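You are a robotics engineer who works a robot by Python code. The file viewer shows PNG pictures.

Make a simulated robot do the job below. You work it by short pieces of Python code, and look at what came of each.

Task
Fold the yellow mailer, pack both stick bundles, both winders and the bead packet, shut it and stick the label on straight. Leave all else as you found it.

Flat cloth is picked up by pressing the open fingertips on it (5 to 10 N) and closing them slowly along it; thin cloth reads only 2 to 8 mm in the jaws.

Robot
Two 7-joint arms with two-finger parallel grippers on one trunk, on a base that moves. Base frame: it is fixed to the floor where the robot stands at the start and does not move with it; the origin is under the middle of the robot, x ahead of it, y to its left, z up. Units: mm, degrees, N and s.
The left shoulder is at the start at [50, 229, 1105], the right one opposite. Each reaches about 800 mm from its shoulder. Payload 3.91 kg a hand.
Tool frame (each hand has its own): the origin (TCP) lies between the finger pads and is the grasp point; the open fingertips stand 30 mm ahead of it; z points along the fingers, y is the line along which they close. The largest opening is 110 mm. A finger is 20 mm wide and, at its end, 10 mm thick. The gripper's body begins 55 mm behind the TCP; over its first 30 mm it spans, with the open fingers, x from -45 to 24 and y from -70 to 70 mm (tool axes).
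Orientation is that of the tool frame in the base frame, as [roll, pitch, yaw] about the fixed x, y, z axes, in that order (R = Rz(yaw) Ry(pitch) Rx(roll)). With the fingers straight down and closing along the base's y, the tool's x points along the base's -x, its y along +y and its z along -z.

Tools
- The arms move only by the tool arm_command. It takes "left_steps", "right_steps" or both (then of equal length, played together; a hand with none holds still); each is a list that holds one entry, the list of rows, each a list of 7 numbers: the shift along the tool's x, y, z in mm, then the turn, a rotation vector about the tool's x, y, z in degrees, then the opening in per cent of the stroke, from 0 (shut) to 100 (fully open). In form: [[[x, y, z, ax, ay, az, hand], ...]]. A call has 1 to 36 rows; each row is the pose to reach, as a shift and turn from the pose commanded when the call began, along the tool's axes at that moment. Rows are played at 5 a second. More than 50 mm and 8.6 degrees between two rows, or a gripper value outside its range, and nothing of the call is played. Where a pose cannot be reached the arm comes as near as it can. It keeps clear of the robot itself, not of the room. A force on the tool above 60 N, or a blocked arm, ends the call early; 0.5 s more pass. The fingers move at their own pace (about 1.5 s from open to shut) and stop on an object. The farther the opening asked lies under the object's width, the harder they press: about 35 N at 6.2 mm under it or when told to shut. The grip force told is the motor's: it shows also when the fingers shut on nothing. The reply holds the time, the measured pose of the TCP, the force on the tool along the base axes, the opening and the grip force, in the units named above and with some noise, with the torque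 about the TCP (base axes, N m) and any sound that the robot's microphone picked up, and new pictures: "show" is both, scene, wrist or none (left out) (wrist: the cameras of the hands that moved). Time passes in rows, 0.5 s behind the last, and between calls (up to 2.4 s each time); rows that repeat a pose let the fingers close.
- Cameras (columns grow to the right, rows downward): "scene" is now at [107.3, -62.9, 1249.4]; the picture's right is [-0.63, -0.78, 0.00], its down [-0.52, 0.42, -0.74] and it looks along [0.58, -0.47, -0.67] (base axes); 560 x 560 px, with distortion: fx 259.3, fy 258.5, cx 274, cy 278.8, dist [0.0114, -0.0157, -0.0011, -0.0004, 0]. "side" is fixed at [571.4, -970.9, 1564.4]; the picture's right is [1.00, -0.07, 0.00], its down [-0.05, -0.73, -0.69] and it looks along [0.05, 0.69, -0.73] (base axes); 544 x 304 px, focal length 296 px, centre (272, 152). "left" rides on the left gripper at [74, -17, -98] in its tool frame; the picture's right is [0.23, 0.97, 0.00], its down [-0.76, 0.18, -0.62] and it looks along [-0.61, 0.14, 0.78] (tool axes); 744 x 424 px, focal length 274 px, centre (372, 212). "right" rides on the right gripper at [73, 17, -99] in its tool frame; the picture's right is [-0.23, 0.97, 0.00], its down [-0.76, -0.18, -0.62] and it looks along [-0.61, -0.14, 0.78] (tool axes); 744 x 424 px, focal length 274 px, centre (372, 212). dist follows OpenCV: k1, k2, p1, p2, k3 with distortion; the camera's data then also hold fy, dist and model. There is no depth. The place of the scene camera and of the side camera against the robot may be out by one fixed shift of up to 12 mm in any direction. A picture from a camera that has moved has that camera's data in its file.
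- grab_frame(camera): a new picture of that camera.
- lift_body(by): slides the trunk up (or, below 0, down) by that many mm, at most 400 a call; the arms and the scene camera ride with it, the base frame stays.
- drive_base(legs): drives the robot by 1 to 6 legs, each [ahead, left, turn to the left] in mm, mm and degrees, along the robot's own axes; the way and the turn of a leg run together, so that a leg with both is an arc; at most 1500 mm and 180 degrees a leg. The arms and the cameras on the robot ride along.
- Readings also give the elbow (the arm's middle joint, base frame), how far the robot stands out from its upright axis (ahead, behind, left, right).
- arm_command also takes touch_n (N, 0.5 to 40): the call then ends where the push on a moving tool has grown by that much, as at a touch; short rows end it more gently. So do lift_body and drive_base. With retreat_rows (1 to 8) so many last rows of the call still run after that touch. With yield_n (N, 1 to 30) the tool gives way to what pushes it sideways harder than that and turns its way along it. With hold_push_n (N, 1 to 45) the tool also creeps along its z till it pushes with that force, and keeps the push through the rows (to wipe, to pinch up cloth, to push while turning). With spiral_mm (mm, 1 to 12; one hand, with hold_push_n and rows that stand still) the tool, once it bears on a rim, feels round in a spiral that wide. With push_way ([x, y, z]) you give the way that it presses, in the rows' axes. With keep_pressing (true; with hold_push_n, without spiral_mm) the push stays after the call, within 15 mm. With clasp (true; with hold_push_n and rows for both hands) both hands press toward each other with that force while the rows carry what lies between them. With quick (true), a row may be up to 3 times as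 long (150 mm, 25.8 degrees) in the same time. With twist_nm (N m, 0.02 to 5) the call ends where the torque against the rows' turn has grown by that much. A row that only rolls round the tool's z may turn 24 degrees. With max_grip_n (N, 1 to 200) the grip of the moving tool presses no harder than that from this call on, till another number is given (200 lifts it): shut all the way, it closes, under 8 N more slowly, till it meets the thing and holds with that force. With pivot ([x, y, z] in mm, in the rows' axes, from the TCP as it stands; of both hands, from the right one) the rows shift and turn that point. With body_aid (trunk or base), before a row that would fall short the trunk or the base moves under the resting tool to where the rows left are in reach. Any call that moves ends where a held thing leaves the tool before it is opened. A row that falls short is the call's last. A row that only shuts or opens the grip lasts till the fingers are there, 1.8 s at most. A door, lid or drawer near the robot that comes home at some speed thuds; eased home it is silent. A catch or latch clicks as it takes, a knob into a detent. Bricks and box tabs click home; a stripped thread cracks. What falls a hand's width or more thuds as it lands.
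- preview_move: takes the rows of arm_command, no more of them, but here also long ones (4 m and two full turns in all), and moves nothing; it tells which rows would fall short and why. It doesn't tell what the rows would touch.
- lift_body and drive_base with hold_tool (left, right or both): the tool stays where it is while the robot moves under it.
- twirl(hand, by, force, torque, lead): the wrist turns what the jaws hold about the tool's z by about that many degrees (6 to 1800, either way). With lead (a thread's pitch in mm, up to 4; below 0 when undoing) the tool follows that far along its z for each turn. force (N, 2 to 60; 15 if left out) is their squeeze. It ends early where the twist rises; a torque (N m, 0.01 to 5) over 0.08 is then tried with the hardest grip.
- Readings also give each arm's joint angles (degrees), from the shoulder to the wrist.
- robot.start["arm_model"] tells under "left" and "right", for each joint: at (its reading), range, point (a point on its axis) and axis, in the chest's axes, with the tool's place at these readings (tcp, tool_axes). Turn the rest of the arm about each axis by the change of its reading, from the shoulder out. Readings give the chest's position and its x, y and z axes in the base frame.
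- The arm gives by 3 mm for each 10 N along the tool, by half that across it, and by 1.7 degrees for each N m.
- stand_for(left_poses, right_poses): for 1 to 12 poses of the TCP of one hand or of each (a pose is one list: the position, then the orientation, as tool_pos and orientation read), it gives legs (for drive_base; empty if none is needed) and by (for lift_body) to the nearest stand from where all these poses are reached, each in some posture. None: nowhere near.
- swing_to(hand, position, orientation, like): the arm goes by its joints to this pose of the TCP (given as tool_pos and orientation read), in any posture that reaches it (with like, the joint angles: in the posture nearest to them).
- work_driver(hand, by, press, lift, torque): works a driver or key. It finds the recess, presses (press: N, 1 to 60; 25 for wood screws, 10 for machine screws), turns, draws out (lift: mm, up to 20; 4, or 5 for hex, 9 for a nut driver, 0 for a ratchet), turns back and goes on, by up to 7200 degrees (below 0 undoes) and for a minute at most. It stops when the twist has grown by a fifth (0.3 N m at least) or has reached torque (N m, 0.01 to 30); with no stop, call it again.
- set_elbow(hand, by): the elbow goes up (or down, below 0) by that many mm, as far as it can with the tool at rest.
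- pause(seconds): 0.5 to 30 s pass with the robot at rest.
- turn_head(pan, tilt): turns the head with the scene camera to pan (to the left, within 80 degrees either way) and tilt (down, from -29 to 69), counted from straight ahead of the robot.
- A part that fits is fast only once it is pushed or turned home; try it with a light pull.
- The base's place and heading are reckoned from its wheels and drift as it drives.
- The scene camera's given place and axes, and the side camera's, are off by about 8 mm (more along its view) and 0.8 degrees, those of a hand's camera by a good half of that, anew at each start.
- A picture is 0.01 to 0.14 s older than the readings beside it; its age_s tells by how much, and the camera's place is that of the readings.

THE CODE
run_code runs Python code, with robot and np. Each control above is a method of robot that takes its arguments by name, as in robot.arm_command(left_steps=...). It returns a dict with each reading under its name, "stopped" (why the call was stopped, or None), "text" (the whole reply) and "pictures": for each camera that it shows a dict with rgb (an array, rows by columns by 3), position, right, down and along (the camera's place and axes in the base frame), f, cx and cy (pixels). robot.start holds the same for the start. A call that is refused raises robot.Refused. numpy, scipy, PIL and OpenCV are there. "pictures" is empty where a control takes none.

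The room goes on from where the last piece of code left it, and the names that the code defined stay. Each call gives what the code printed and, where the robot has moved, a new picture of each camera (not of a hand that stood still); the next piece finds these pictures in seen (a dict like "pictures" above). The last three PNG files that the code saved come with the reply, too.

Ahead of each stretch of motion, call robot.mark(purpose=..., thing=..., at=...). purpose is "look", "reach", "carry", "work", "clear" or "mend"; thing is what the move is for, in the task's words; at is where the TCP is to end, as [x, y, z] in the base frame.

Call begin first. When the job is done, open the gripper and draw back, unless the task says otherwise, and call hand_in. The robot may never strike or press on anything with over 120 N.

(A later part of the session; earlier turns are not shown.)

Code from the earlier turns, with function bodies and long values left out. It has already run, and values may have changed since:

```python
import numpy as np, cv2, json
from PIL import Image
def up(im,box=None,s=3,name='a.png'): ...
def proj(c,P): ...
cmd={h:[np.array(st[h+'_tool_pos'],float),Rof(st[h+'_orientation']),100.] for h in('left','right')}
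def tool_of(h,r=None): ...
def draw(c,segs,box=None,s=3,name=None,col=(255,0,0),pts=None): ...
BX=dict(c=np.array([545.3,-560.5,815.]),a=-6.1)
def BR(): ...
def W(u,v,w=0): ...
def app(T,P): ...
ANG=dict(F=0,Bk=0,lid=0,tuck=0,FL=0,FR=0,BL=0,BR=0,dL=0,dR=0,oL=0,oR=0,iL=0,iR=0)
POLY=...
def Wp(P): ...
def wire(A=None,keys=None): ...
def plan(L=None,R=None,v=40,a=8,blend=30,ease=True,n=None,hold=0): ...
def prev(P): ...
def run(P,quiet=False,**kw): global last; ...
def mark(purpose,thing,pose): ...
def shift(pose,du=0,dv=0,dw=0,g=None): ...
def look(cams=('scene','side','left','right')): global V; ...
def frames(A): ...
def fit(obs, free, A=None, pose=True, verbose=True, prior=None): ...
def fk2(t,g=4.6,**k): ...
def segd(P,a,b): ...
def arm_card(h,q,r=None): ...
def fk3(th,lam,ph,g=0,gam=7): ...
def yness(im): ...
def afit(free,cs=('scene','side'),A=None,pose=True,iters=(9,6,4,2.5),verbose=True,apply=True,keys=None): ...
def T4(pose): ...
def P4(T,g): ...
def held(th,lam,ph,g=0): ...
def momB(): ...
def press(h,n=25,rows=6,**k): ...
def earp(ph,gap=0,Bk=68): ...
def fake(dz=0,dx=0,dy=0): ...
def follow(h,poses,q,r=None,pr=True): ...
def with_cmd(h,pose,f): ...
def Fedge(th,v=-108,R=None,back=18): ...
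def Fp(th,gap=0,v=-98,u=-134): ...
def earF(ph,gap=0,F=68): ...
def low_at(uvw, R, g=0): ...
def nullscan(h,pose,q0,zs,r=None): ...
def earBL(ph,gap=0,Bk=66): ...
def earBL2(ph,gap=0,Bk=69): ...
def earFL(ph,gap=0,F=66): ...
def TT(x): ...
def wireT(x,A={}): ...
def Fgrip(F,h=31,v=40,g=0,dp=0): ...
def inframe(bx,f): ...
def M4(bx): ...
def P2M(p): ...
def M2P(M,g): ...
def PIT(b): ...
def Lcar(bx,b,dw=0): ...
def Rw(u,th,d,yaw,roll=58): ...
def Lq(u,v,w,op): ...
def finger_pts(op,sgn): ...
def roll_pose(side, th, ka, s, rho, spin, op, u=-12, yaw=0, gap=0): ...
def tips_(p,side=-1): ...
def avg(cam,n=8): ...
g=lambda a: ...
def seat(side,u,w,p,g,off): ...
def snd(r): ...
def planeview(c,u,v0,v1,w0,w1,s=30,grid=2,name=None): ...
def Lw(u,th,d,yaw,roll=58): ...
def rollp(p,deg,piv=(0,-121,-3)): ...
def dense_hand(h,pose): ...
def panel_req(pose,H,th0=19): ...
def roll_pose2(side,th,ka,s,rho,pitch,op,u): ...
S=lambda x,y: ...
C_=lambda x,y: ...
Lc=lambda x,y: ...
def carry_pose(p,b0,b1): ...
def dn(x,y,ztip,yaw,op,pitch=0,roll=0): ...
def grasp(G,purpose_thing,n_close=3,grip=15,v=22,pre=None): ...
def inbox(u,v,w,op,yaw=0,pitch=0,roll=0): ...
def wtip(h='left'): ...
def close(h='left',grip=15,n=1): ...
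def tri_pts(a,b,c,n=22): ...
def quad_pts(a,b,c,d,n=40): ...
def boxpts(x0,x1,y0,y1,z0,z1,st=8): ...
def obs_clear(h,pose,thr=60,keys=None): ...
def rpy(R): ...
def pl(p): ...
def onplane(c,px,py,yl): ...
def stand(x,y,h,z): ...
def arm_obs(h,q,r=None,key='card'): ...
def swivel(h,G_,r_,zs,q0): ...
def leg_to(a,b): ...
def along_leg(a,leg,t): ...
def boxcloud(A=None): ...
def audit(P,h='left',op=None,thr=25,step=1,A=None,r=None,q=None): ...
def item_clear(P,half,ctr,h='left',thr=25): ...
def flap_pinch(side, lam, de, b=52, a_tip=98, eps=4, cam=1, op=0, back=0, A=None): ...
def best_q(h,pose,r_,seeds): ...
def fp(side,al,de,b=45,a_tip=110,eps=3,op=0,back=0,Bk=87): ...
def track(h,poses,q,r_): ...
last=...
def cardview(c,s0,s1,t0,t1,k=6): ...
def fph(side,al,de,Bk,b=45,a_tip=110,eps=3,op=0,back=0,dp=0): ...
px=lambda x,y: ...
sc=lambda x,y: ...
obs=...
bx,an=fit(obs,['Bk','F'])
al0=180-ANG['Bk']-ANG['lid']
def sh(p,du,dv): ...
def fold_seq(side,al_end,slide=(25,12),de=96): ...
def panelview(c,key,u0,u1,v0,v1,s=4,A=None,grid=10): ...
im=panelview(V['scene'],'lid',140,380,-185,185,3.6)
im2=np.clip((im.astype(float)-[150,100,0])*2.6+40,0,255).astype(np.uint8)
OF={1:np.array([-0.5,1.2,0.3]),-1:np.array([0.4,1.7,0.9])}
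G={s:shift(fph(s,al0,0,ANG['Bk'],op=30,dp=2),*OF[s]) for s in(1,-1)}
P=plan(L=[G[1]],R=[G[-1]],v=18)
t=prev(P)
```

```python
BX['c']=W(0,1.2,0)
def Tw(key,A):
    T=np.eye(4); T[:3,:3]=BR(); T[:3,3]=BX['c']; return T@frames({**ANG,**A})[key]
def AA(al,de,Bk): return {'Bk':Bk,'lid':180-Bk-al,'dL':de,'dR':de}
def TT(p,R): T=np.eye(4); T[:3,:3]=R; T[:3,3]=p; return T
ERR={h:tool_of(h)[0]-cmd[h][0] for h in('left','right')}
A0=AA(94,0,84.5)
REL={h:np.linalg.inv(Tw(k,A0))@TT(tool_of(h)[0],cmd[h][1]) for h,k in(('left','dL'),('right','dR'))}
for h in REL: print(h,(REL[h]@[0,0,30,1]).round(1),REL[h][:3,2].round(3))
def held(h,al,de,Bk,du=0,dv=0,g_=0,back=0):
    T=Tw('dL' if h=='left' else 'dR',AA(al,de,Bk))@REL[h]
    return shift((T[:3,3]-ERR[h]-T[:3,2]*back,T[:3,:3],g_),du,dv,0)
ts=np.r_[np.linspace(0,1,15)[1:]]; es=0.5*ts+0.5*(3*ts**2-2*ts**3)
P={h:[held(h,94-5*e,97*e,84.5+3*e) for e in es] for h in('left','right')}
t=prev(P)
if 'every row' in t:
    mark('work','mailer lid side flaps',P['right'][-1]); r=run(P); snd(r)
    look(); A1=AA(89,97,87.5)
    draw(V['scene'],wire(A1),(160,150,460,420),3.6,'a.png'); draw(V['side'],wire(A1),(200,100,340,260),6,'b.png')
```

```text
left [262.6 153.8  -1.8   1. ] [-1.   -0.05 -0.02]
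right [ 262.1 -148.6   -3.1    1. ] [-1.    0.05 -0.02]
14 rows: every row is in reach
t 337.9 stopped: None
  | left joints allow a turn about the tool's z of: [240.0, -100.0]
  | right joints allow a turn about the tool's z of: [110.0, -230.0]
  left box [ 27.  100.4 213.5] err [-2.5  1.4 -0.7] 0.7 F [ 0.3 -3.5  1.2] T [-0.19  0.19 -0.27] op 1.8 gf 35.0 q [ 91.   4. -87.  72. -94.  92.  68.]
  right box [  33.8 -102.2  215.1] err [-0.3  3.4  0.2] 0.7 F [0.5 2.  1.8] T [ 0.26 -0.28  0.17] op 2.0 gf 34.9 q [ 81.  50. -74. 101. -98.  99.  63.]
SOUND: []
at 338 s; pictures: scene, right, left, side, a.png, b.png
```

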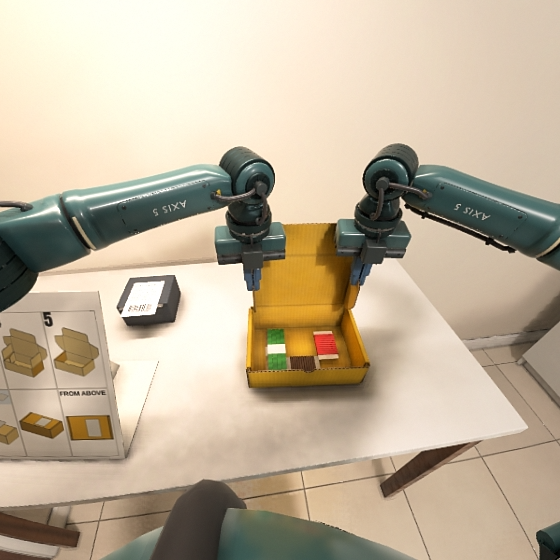

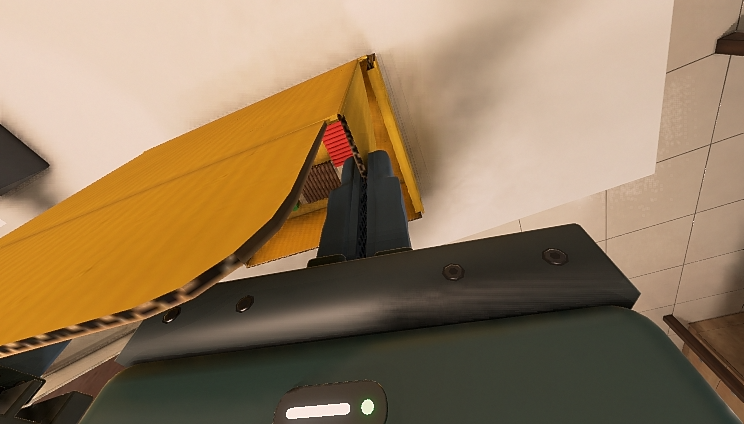

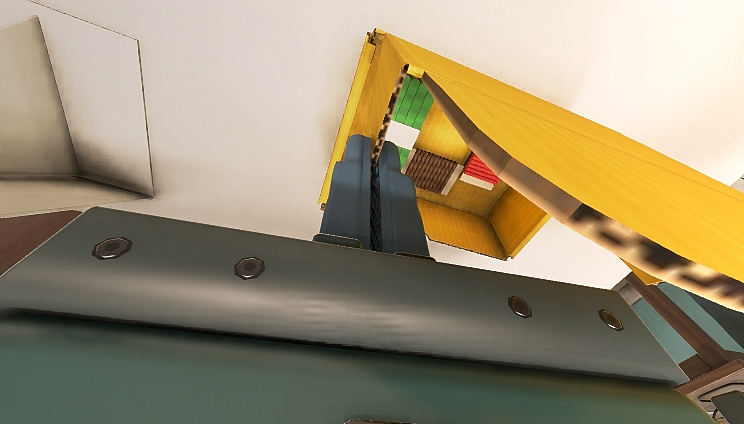

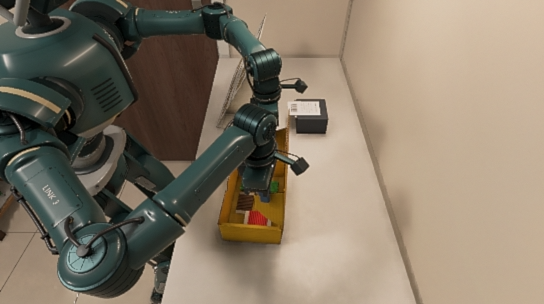

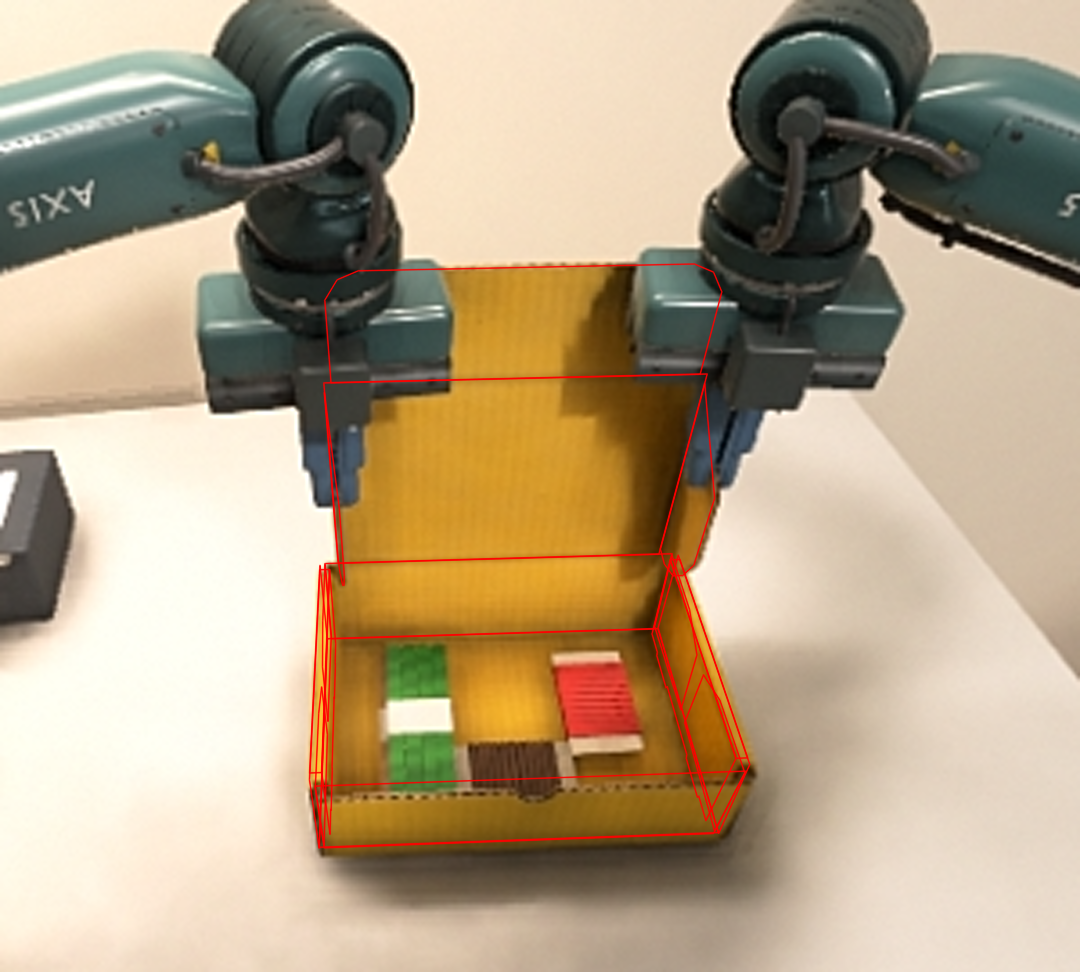

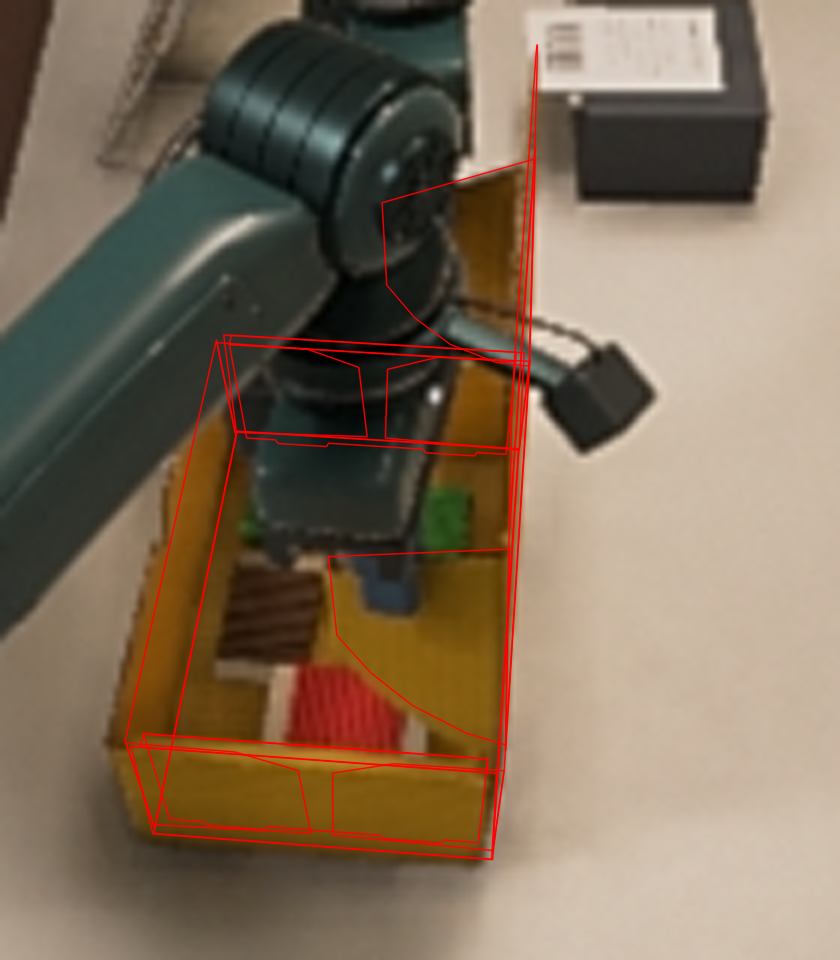

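```python
def lidp(h,al,de=97,**k): 
    f=(89-al)/44; return held(h,al,de,87.5+1.5*f,26*f,12*f,**k)
als=89-(89-66)*np.array([.06,.2,.4,.62,.82,.95,1])
P={h:[lidp(h,a) for a in als] for h in('left','right')}
t=prev(P)
if 'every row' in t:
    mark('work','mailer lid',P['right'][-1]); r=run(P); snd(r)
    look(); up(V['scene']['rgb'],(200,220,420,420),5,'a.png'); up(V['side']['rgb'],(200,120,330,260),7,'b.png')
```

```text
7 rows: every row is in reach
t 339.7 stopped: None
  | left joints allow a turn about the tool's z of: [270.0, -110.0]
  | right joints allow a turn about the tool's z of: [120.0, -260.0]
  left box [ -9.9 105.8 183. ] err [-1.2  0.5 -0. ] 0.7 F [-1.8 -2.6  2.2] T [-0.17  0.2  -0.3 ] op 1.8 gf 35.0 q [  90.   12.  -95.  102. -118.   84.   92.]
  right box [ -5.  -98.6 185.4] err [-0.7  0.8 -0.4] 0.7 F [0.6 2.4 1.2] T [ 0.28 -0.16  0.29] op 2.0 gf 35.3 q [  75.   59.  -79.  127. -123.   87.   81.]
SOUND: []
at 340 s; pictures: scene, right, left, side, a.png, b.png
```

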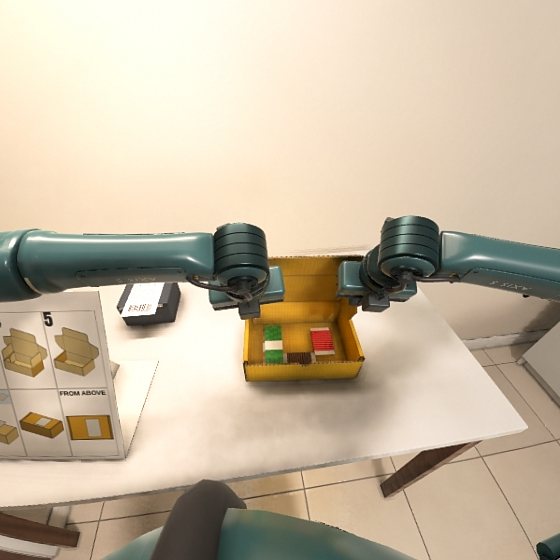

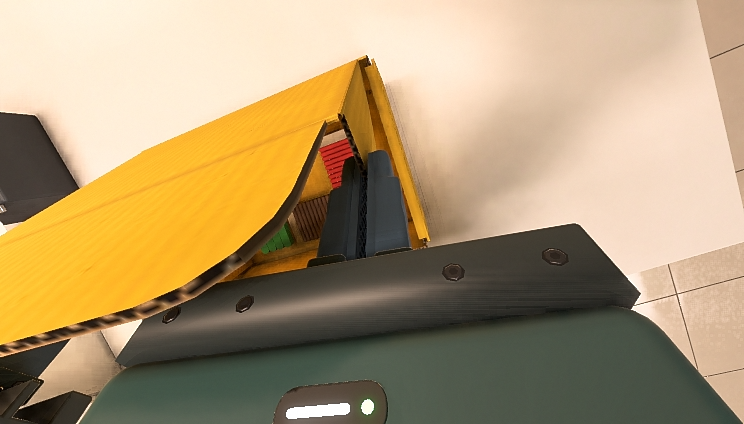

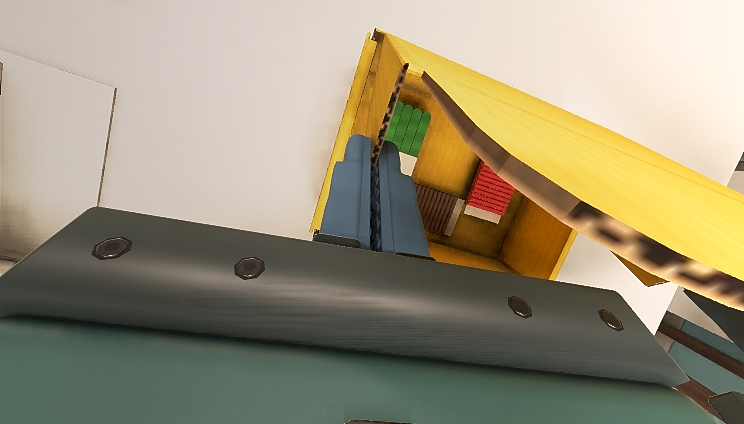

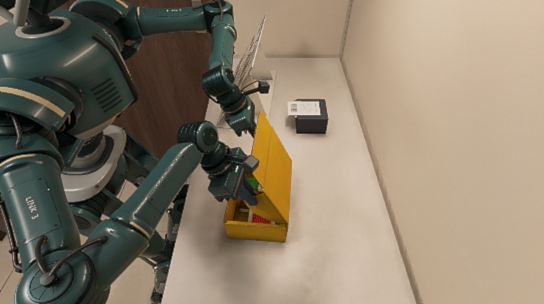

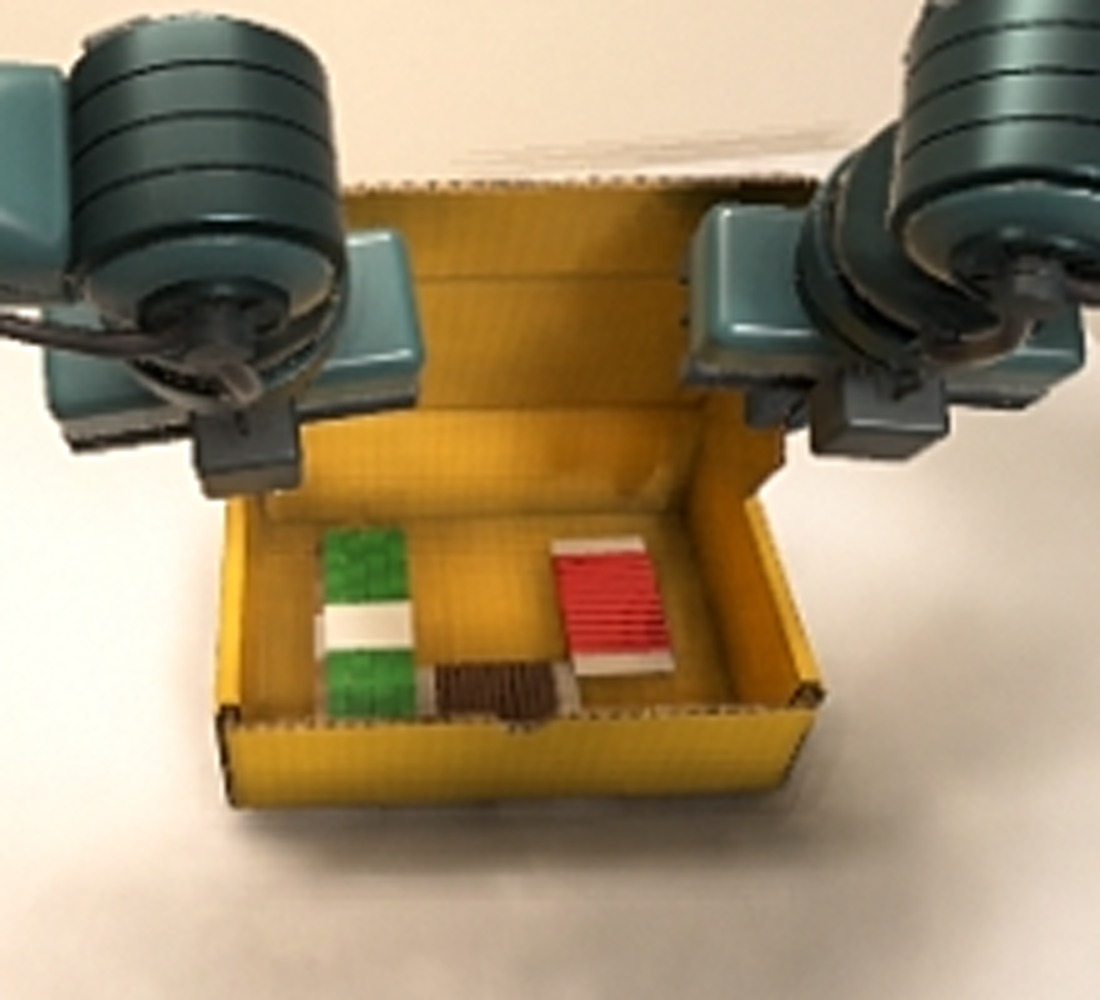

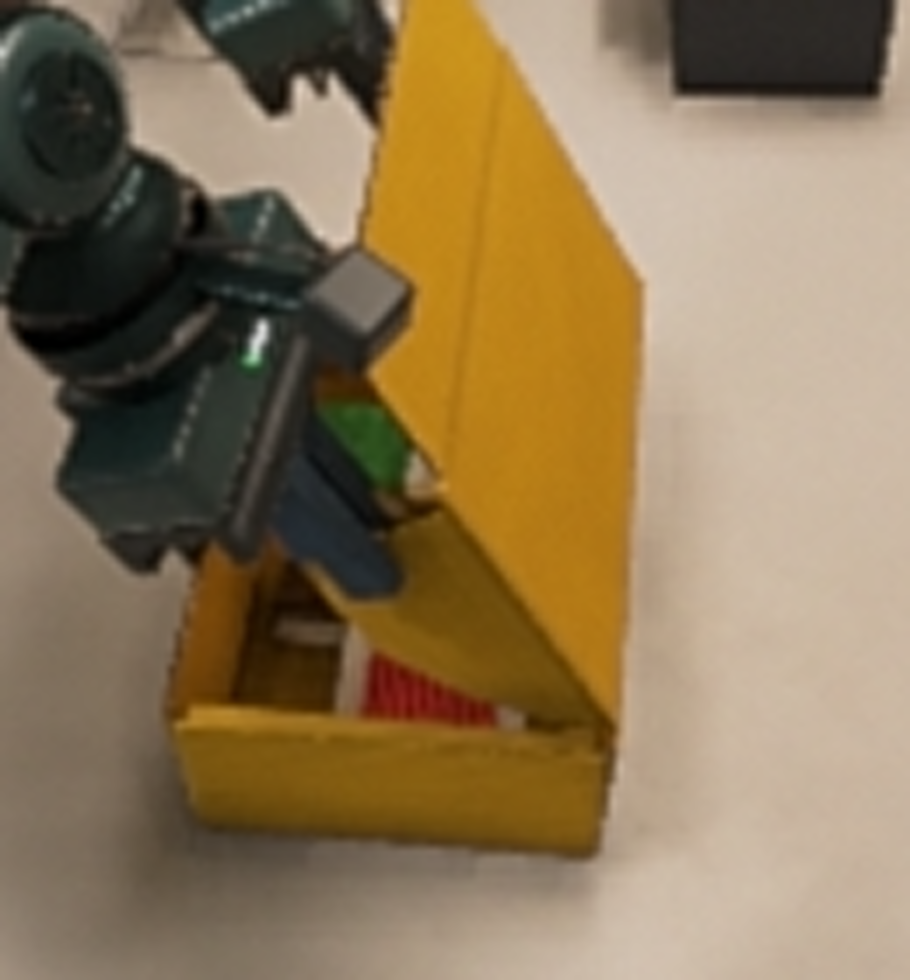

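```python
def lidq(h,al,de=96,**k): 
    f=(89-al)/44; return held(h,al,de,87.5+1.5*min(f,1),26*f+14*max(0,(66-al)/22),12*f,**k)
for ae in(42,43,44,45,46):
    als=66-(66-ae)*np.array([.06,.2,.4,.62,.82,.95,1])
    P={h:[lidq(h,a) for a in als] for h in('left','right')}
    qs,es=track('right',P['right'],np.array(last['right_joint angles'],float),None); print(ae,qs[-1].round(),np.round(es))
    if qs[-1][4]>-161.5: break
t=prev(P)
if 'every row' in t:
    mark('work','mailer lid',P['right'][-1]); r=run(P); snd(r)
    look(); up(V['scene']['rgb'],(200,220,420,420),5,'a.png'); up(V['side']['rgb'],(200,120,330,260),7,'b.png')
```

```text
42 [ 104.   50. -136.  135. -163.   75.  123.] [0. 0. 0. 0. 0. 1. 0.]
43 [  87.   58. -116.  135. -163.   78.  109.] [0. 0. 0. 0. 0. 0. 0.]
44 [  70.   61.  -96.  135. -163.   81.   99.] [0. 0. 0. 0. 0. 0. 0.]
45 [  64.   61.  -88.  135. -162.   82.   95.] [0. 0. 0. 0. 0. 0. 0.]
46 [  65.   61.  -87.  135. -160.   82.   94.] [0. 0. 0. 0. 0. 0. 0.]
7 rows: every row is in reach
t 341.3 stopped: None
  | left joints allow a turn about the tool's z of: [180.0, -80.0]
  | right joints allow a turn about the tool's z of: [90.0, -300.0]
  left box [-16.5 112.  142.1] err [-0.3  0.4  0.6] 0.9 F [ 0.2 -2.3  1.4] T [ 0.05  0.15 -0.29] op 1.7 gf 35.5 q [  85.   13. -106.  112. -148.   84.  109.]
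  right box [-14.3 -94.3 145.4] err [-1.7  0.4 -0.4] 0.9 F [-0.6  4.2  1.4] T [ 0.09 -0.33  0.35] op 2.0 gf 35.7 q [  64.   61.  -87.  135. -160.   81.   94.]
SOUND: []
at 341 s; pictures: scene, right, left, side, a.png, b.png
```

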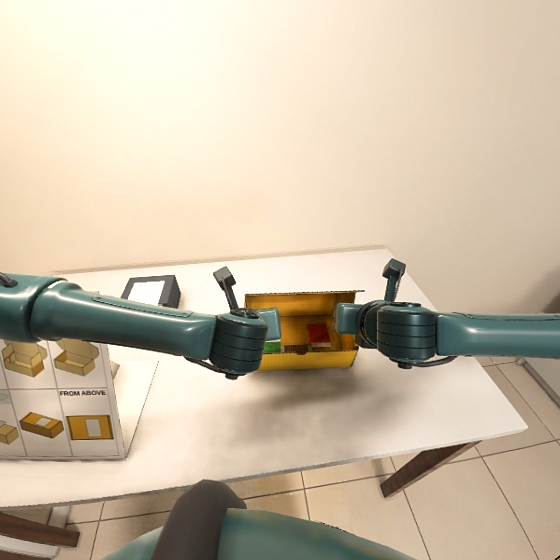

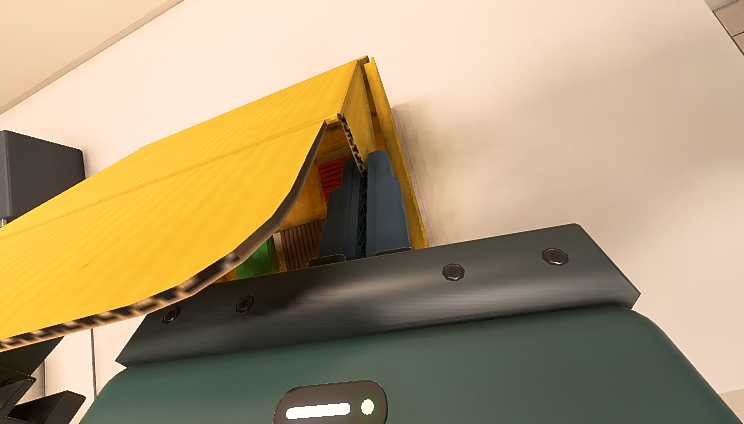

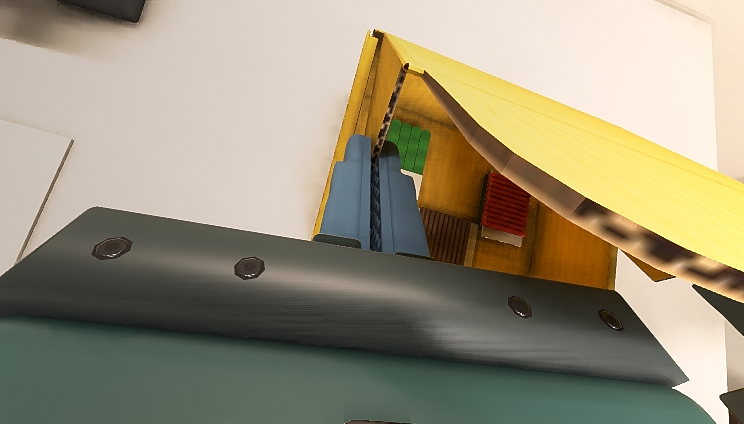

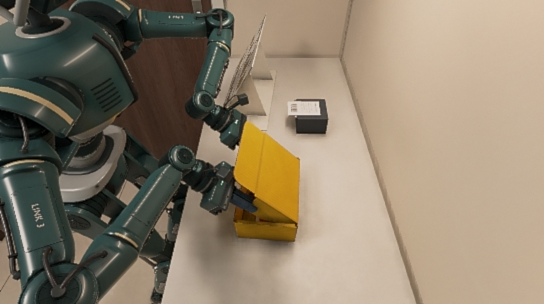

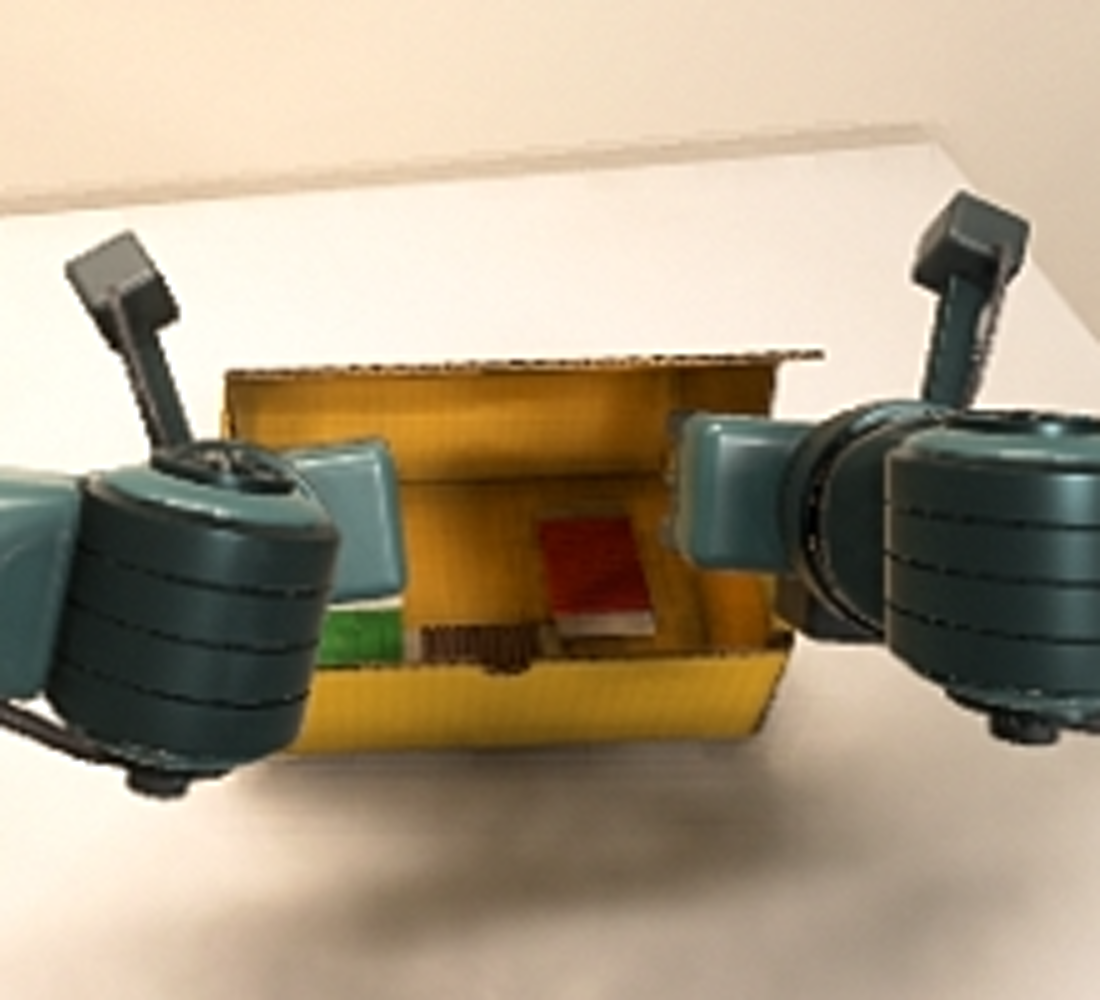

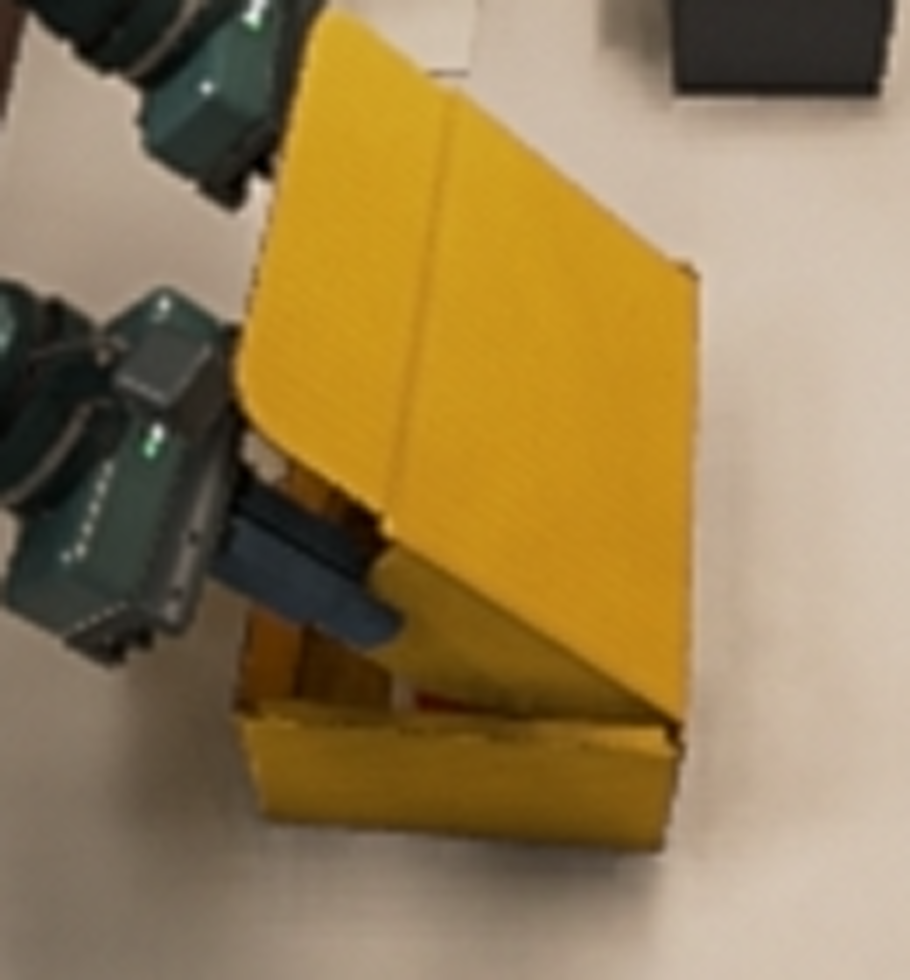

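```python
import inspect
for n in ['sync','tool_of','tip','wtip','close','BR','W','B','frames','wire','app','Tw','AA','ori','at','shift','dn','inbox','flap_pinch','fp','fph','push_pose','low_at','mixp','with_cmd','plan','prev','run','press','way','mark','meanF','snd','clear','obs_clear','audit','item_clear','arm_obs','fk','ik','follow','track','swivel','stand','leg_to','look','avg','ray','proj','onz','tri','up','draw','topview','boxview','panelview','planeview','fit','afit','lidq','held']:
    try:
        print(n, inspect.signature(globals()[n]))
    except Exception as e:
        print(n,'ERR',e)
print(BX,ANG)
for k,v in POLY.items(): print(k,np.round(v,1).tolist())
look(['scene','side','left','right'])
from PIL import Image
for c in ['scene','left','right']:
    im=Image.fromarray(V[c]['rgb']); im=im.resize((im.width*2,im.height*2),Image.LANCZOS); im.save(f'{c}.png')
```

```text
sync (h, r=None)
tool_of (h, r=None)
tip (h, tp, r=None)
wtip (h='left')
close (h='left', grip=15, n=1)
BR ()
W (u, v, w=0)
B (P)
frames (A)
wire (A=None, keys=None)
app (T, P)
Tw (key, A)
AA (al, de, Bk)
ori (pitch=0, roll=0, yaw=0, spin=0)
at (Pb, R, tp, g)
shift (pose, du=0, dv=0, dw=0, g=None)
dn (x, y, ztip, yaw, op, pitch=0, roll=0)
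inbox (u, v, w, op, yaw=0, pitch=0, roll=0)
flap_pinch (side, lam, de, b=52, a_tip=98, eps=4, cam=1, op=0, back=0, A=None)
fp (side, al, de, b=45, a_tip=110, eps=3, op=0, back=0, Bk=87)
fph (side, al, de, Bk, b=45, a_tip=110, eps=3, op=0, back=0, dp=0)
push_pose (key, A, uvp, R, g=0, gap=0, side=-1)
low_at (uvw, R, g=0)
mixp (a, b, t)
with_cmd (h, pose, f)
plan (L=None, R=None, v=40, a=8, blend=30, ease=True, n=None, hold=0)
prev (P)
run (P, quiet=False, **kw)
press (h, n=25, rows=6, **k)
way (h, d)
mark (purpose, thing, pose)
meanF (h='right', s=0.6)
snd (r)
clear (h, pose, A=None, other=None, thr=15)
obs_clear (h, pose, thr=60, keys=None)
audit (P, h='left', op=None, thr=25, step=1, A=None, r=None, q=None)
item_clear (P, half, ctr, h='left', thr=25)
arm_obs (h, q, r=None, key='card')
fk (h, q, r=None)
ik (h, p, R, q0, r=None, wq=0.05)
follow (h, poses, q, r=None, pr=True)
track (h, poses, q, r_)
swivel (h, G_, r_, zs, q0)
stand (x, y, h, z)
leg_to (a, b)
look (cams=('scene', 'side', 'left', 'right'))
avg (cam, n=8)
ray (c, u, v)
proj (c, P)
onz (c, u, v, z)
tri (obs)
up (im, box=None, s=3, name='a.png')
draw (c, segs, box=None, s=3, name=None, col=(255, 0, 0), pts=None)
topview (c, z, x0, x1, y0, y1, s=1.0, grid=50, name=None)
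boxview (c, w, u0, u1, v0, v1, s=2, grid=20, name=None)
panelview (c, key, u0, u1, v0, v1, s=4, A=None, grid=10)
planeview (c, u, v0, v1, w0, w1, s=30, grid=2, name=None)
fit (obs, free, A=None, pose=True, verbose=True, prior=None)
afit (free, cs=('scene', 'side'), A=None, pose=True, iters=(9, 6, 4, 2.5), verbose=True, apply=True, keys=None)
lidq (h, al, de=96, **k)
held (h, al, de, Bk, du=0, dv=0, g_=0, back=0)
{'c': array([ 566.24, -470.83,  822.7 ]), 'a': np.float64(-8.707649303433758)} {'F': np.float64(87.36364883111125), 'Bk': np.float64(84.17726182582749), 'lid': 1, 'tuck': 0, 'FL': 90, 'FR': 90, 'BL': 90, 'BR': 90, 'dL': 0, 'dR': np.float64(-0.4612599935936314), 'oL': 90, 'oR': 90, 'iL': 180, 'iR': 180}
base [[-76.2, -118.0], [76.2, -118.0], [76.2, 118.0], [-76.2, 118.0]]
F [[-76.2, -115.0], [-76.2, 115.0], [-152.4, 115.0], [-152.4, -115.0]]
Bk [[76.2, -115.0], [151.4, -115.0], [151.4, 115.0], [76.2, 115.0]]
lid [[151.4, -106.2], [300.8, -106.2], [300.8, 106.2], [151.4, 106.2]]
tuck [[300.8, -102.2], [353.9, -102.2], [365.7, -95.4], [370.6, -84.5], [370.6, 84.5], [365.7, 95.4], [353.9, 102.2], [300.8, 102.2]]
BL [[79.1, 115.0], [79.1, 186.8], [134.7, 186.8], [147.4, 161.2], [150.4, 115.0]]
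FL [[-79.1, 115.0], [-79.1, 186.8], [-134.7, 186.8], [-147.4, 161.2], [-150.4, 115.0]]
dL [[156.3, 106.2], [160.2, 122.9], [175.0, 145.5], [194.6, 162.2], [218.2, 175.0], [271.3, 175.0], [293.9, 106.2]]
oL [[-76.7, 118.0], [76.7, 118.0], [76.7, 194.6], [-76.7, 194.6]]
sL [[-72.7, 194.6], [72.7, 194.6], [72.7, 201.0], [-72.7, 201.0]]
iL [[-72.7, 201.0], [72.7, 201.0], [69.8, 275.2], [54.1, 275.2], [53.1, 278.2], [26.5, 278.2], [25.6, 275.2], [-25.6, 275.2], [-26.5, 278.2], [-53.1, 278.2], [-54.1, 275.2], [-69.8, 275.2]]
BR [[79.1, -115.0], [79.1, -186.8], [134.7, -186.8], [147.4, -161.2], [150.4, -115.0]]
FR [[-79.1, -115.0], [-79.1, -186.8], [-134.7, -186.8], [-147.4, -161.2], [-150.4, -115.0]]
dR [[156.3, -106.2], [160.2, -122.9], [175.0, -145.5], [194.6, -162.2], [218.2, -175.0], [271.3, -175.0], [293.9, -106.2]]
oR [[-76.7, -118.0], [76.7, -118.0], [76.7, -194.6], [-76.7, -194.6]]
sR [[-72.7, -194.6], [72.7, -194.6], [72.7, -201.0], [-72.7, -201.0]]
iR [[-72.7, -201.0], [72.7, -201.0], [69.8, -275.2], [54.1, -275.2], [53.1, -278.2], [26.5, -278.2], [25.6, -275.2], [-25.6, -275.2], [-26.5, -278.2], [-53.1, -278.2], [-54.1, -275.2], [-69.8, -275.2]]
at 341 s; pictures: scene.png, left.png, right.png
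```

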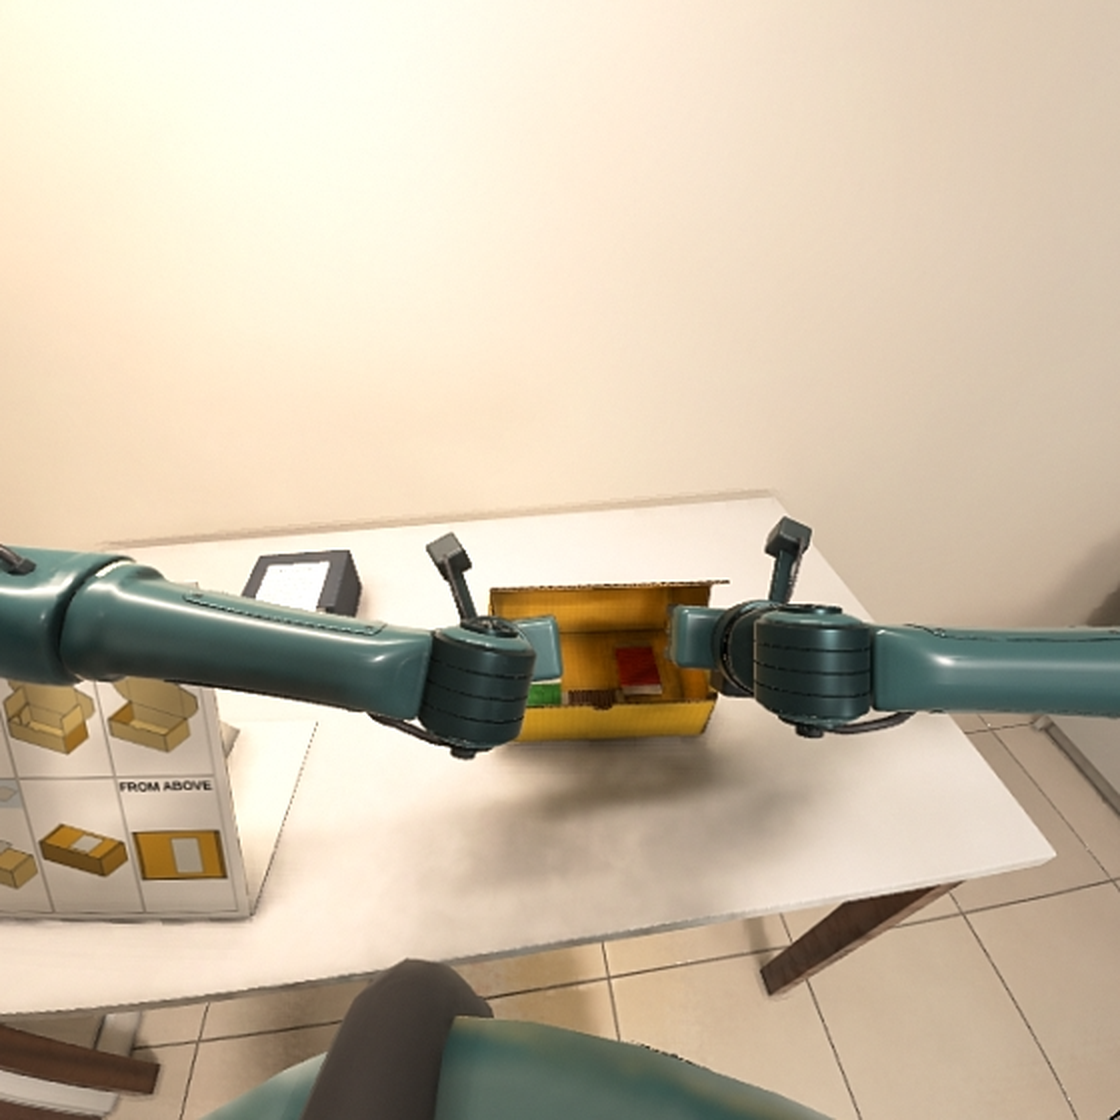

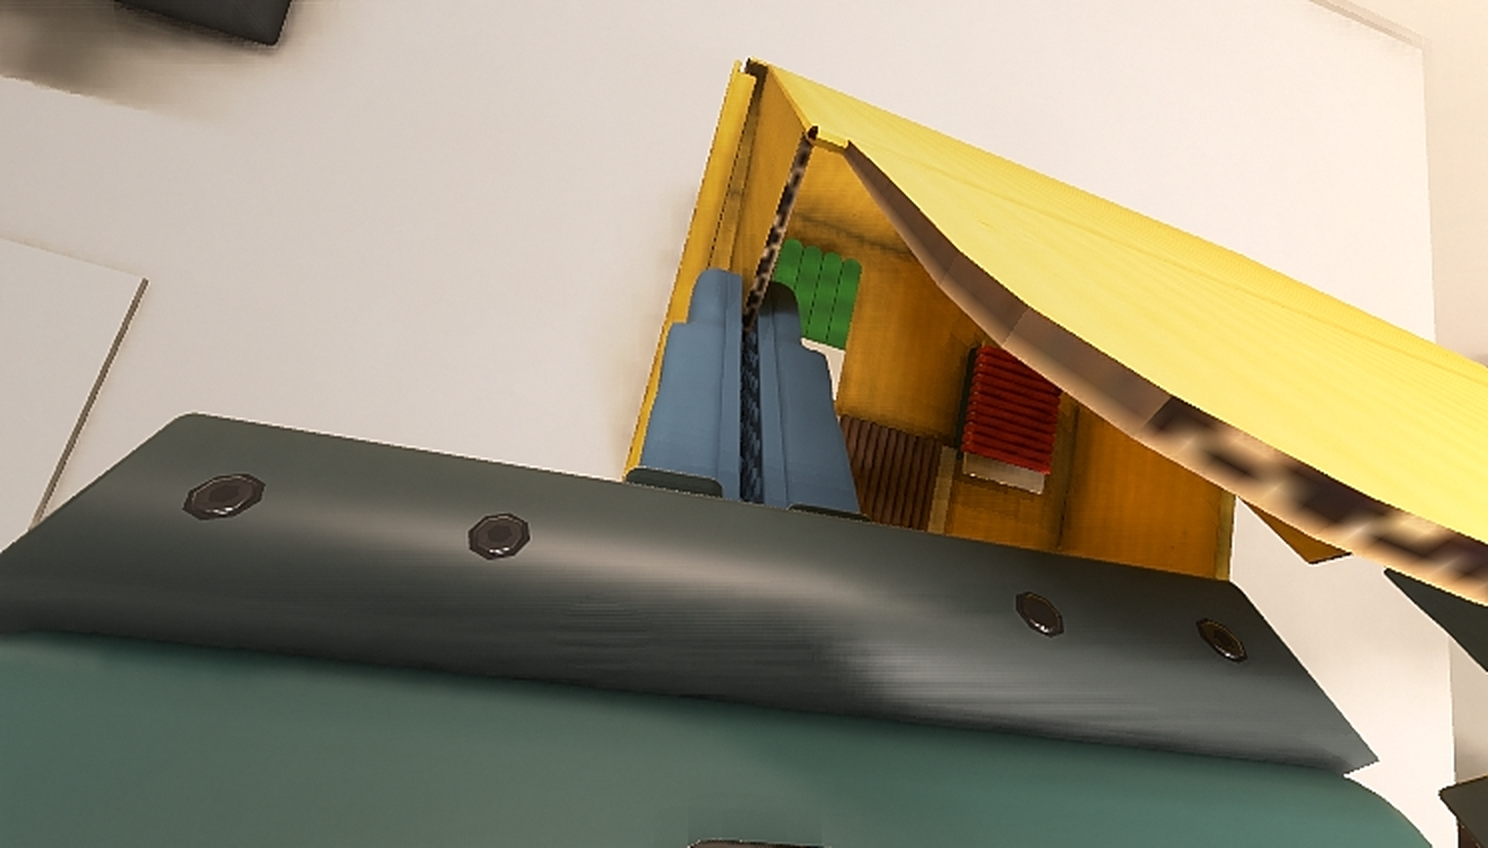

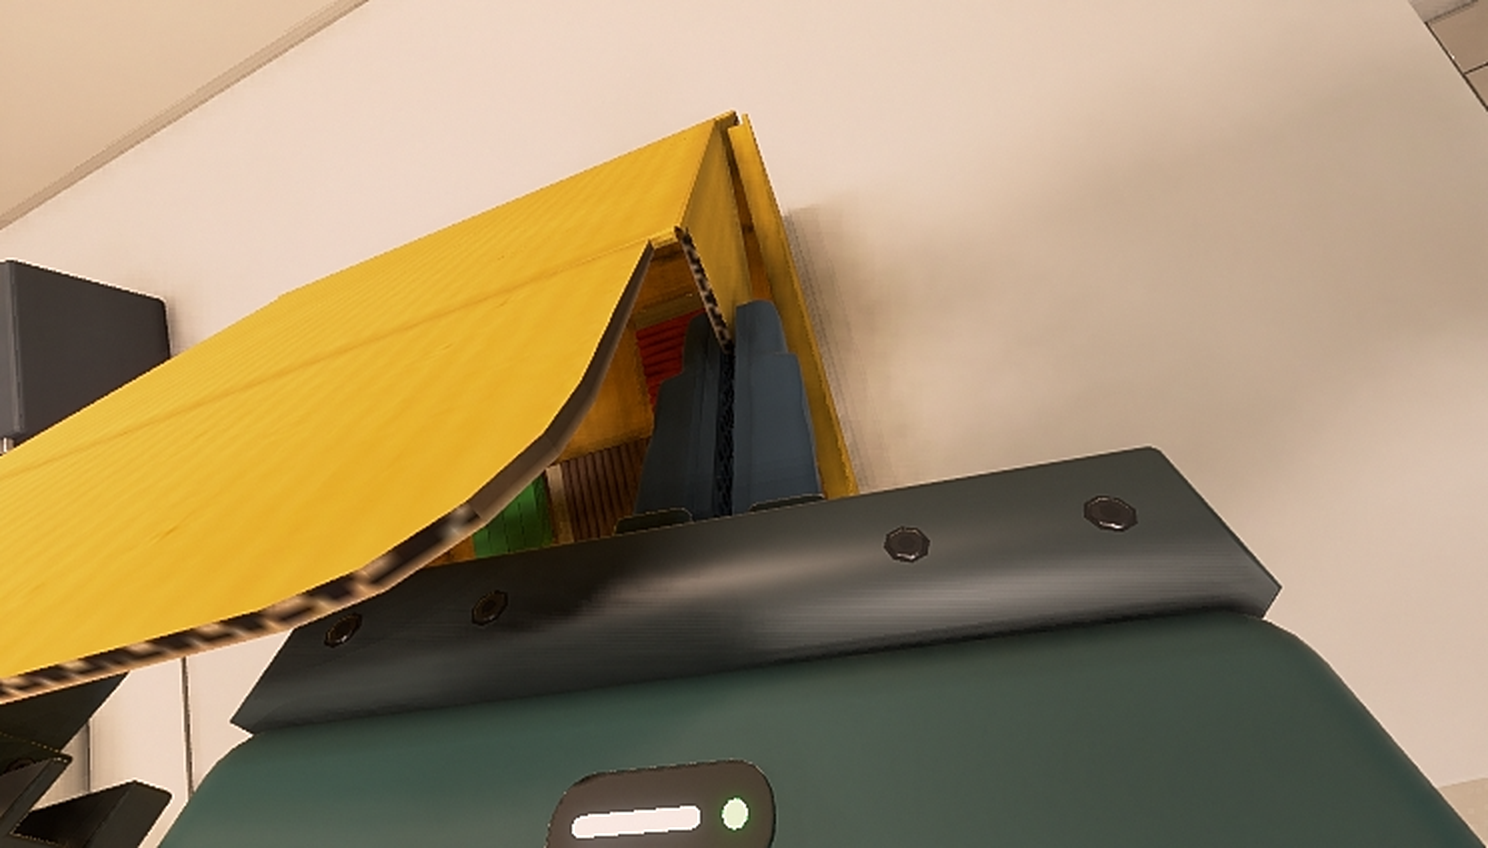

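```python
print(AA(46,96,87))
BXold={'c':BX['c'].copy(),'a':BX['a']}
ANGold=dict(ANG)
A0=dict(ANG); A0.update(AA(46,96,87)); 
c0=W(34,12,0); BX['c']=c0
ANG.update(A0)
up(V['side']['rgb'],s=3,name='side.png')
for c in ['left','right']:
    draw(V[c],wire(ANG),s=2,name=c+'.png')
```

```text
{'Bk': 87, 'lid': 47, 'dL': 96, 'dR': 96}
at 341 s; pictures: side.png, left.png, right.png
```

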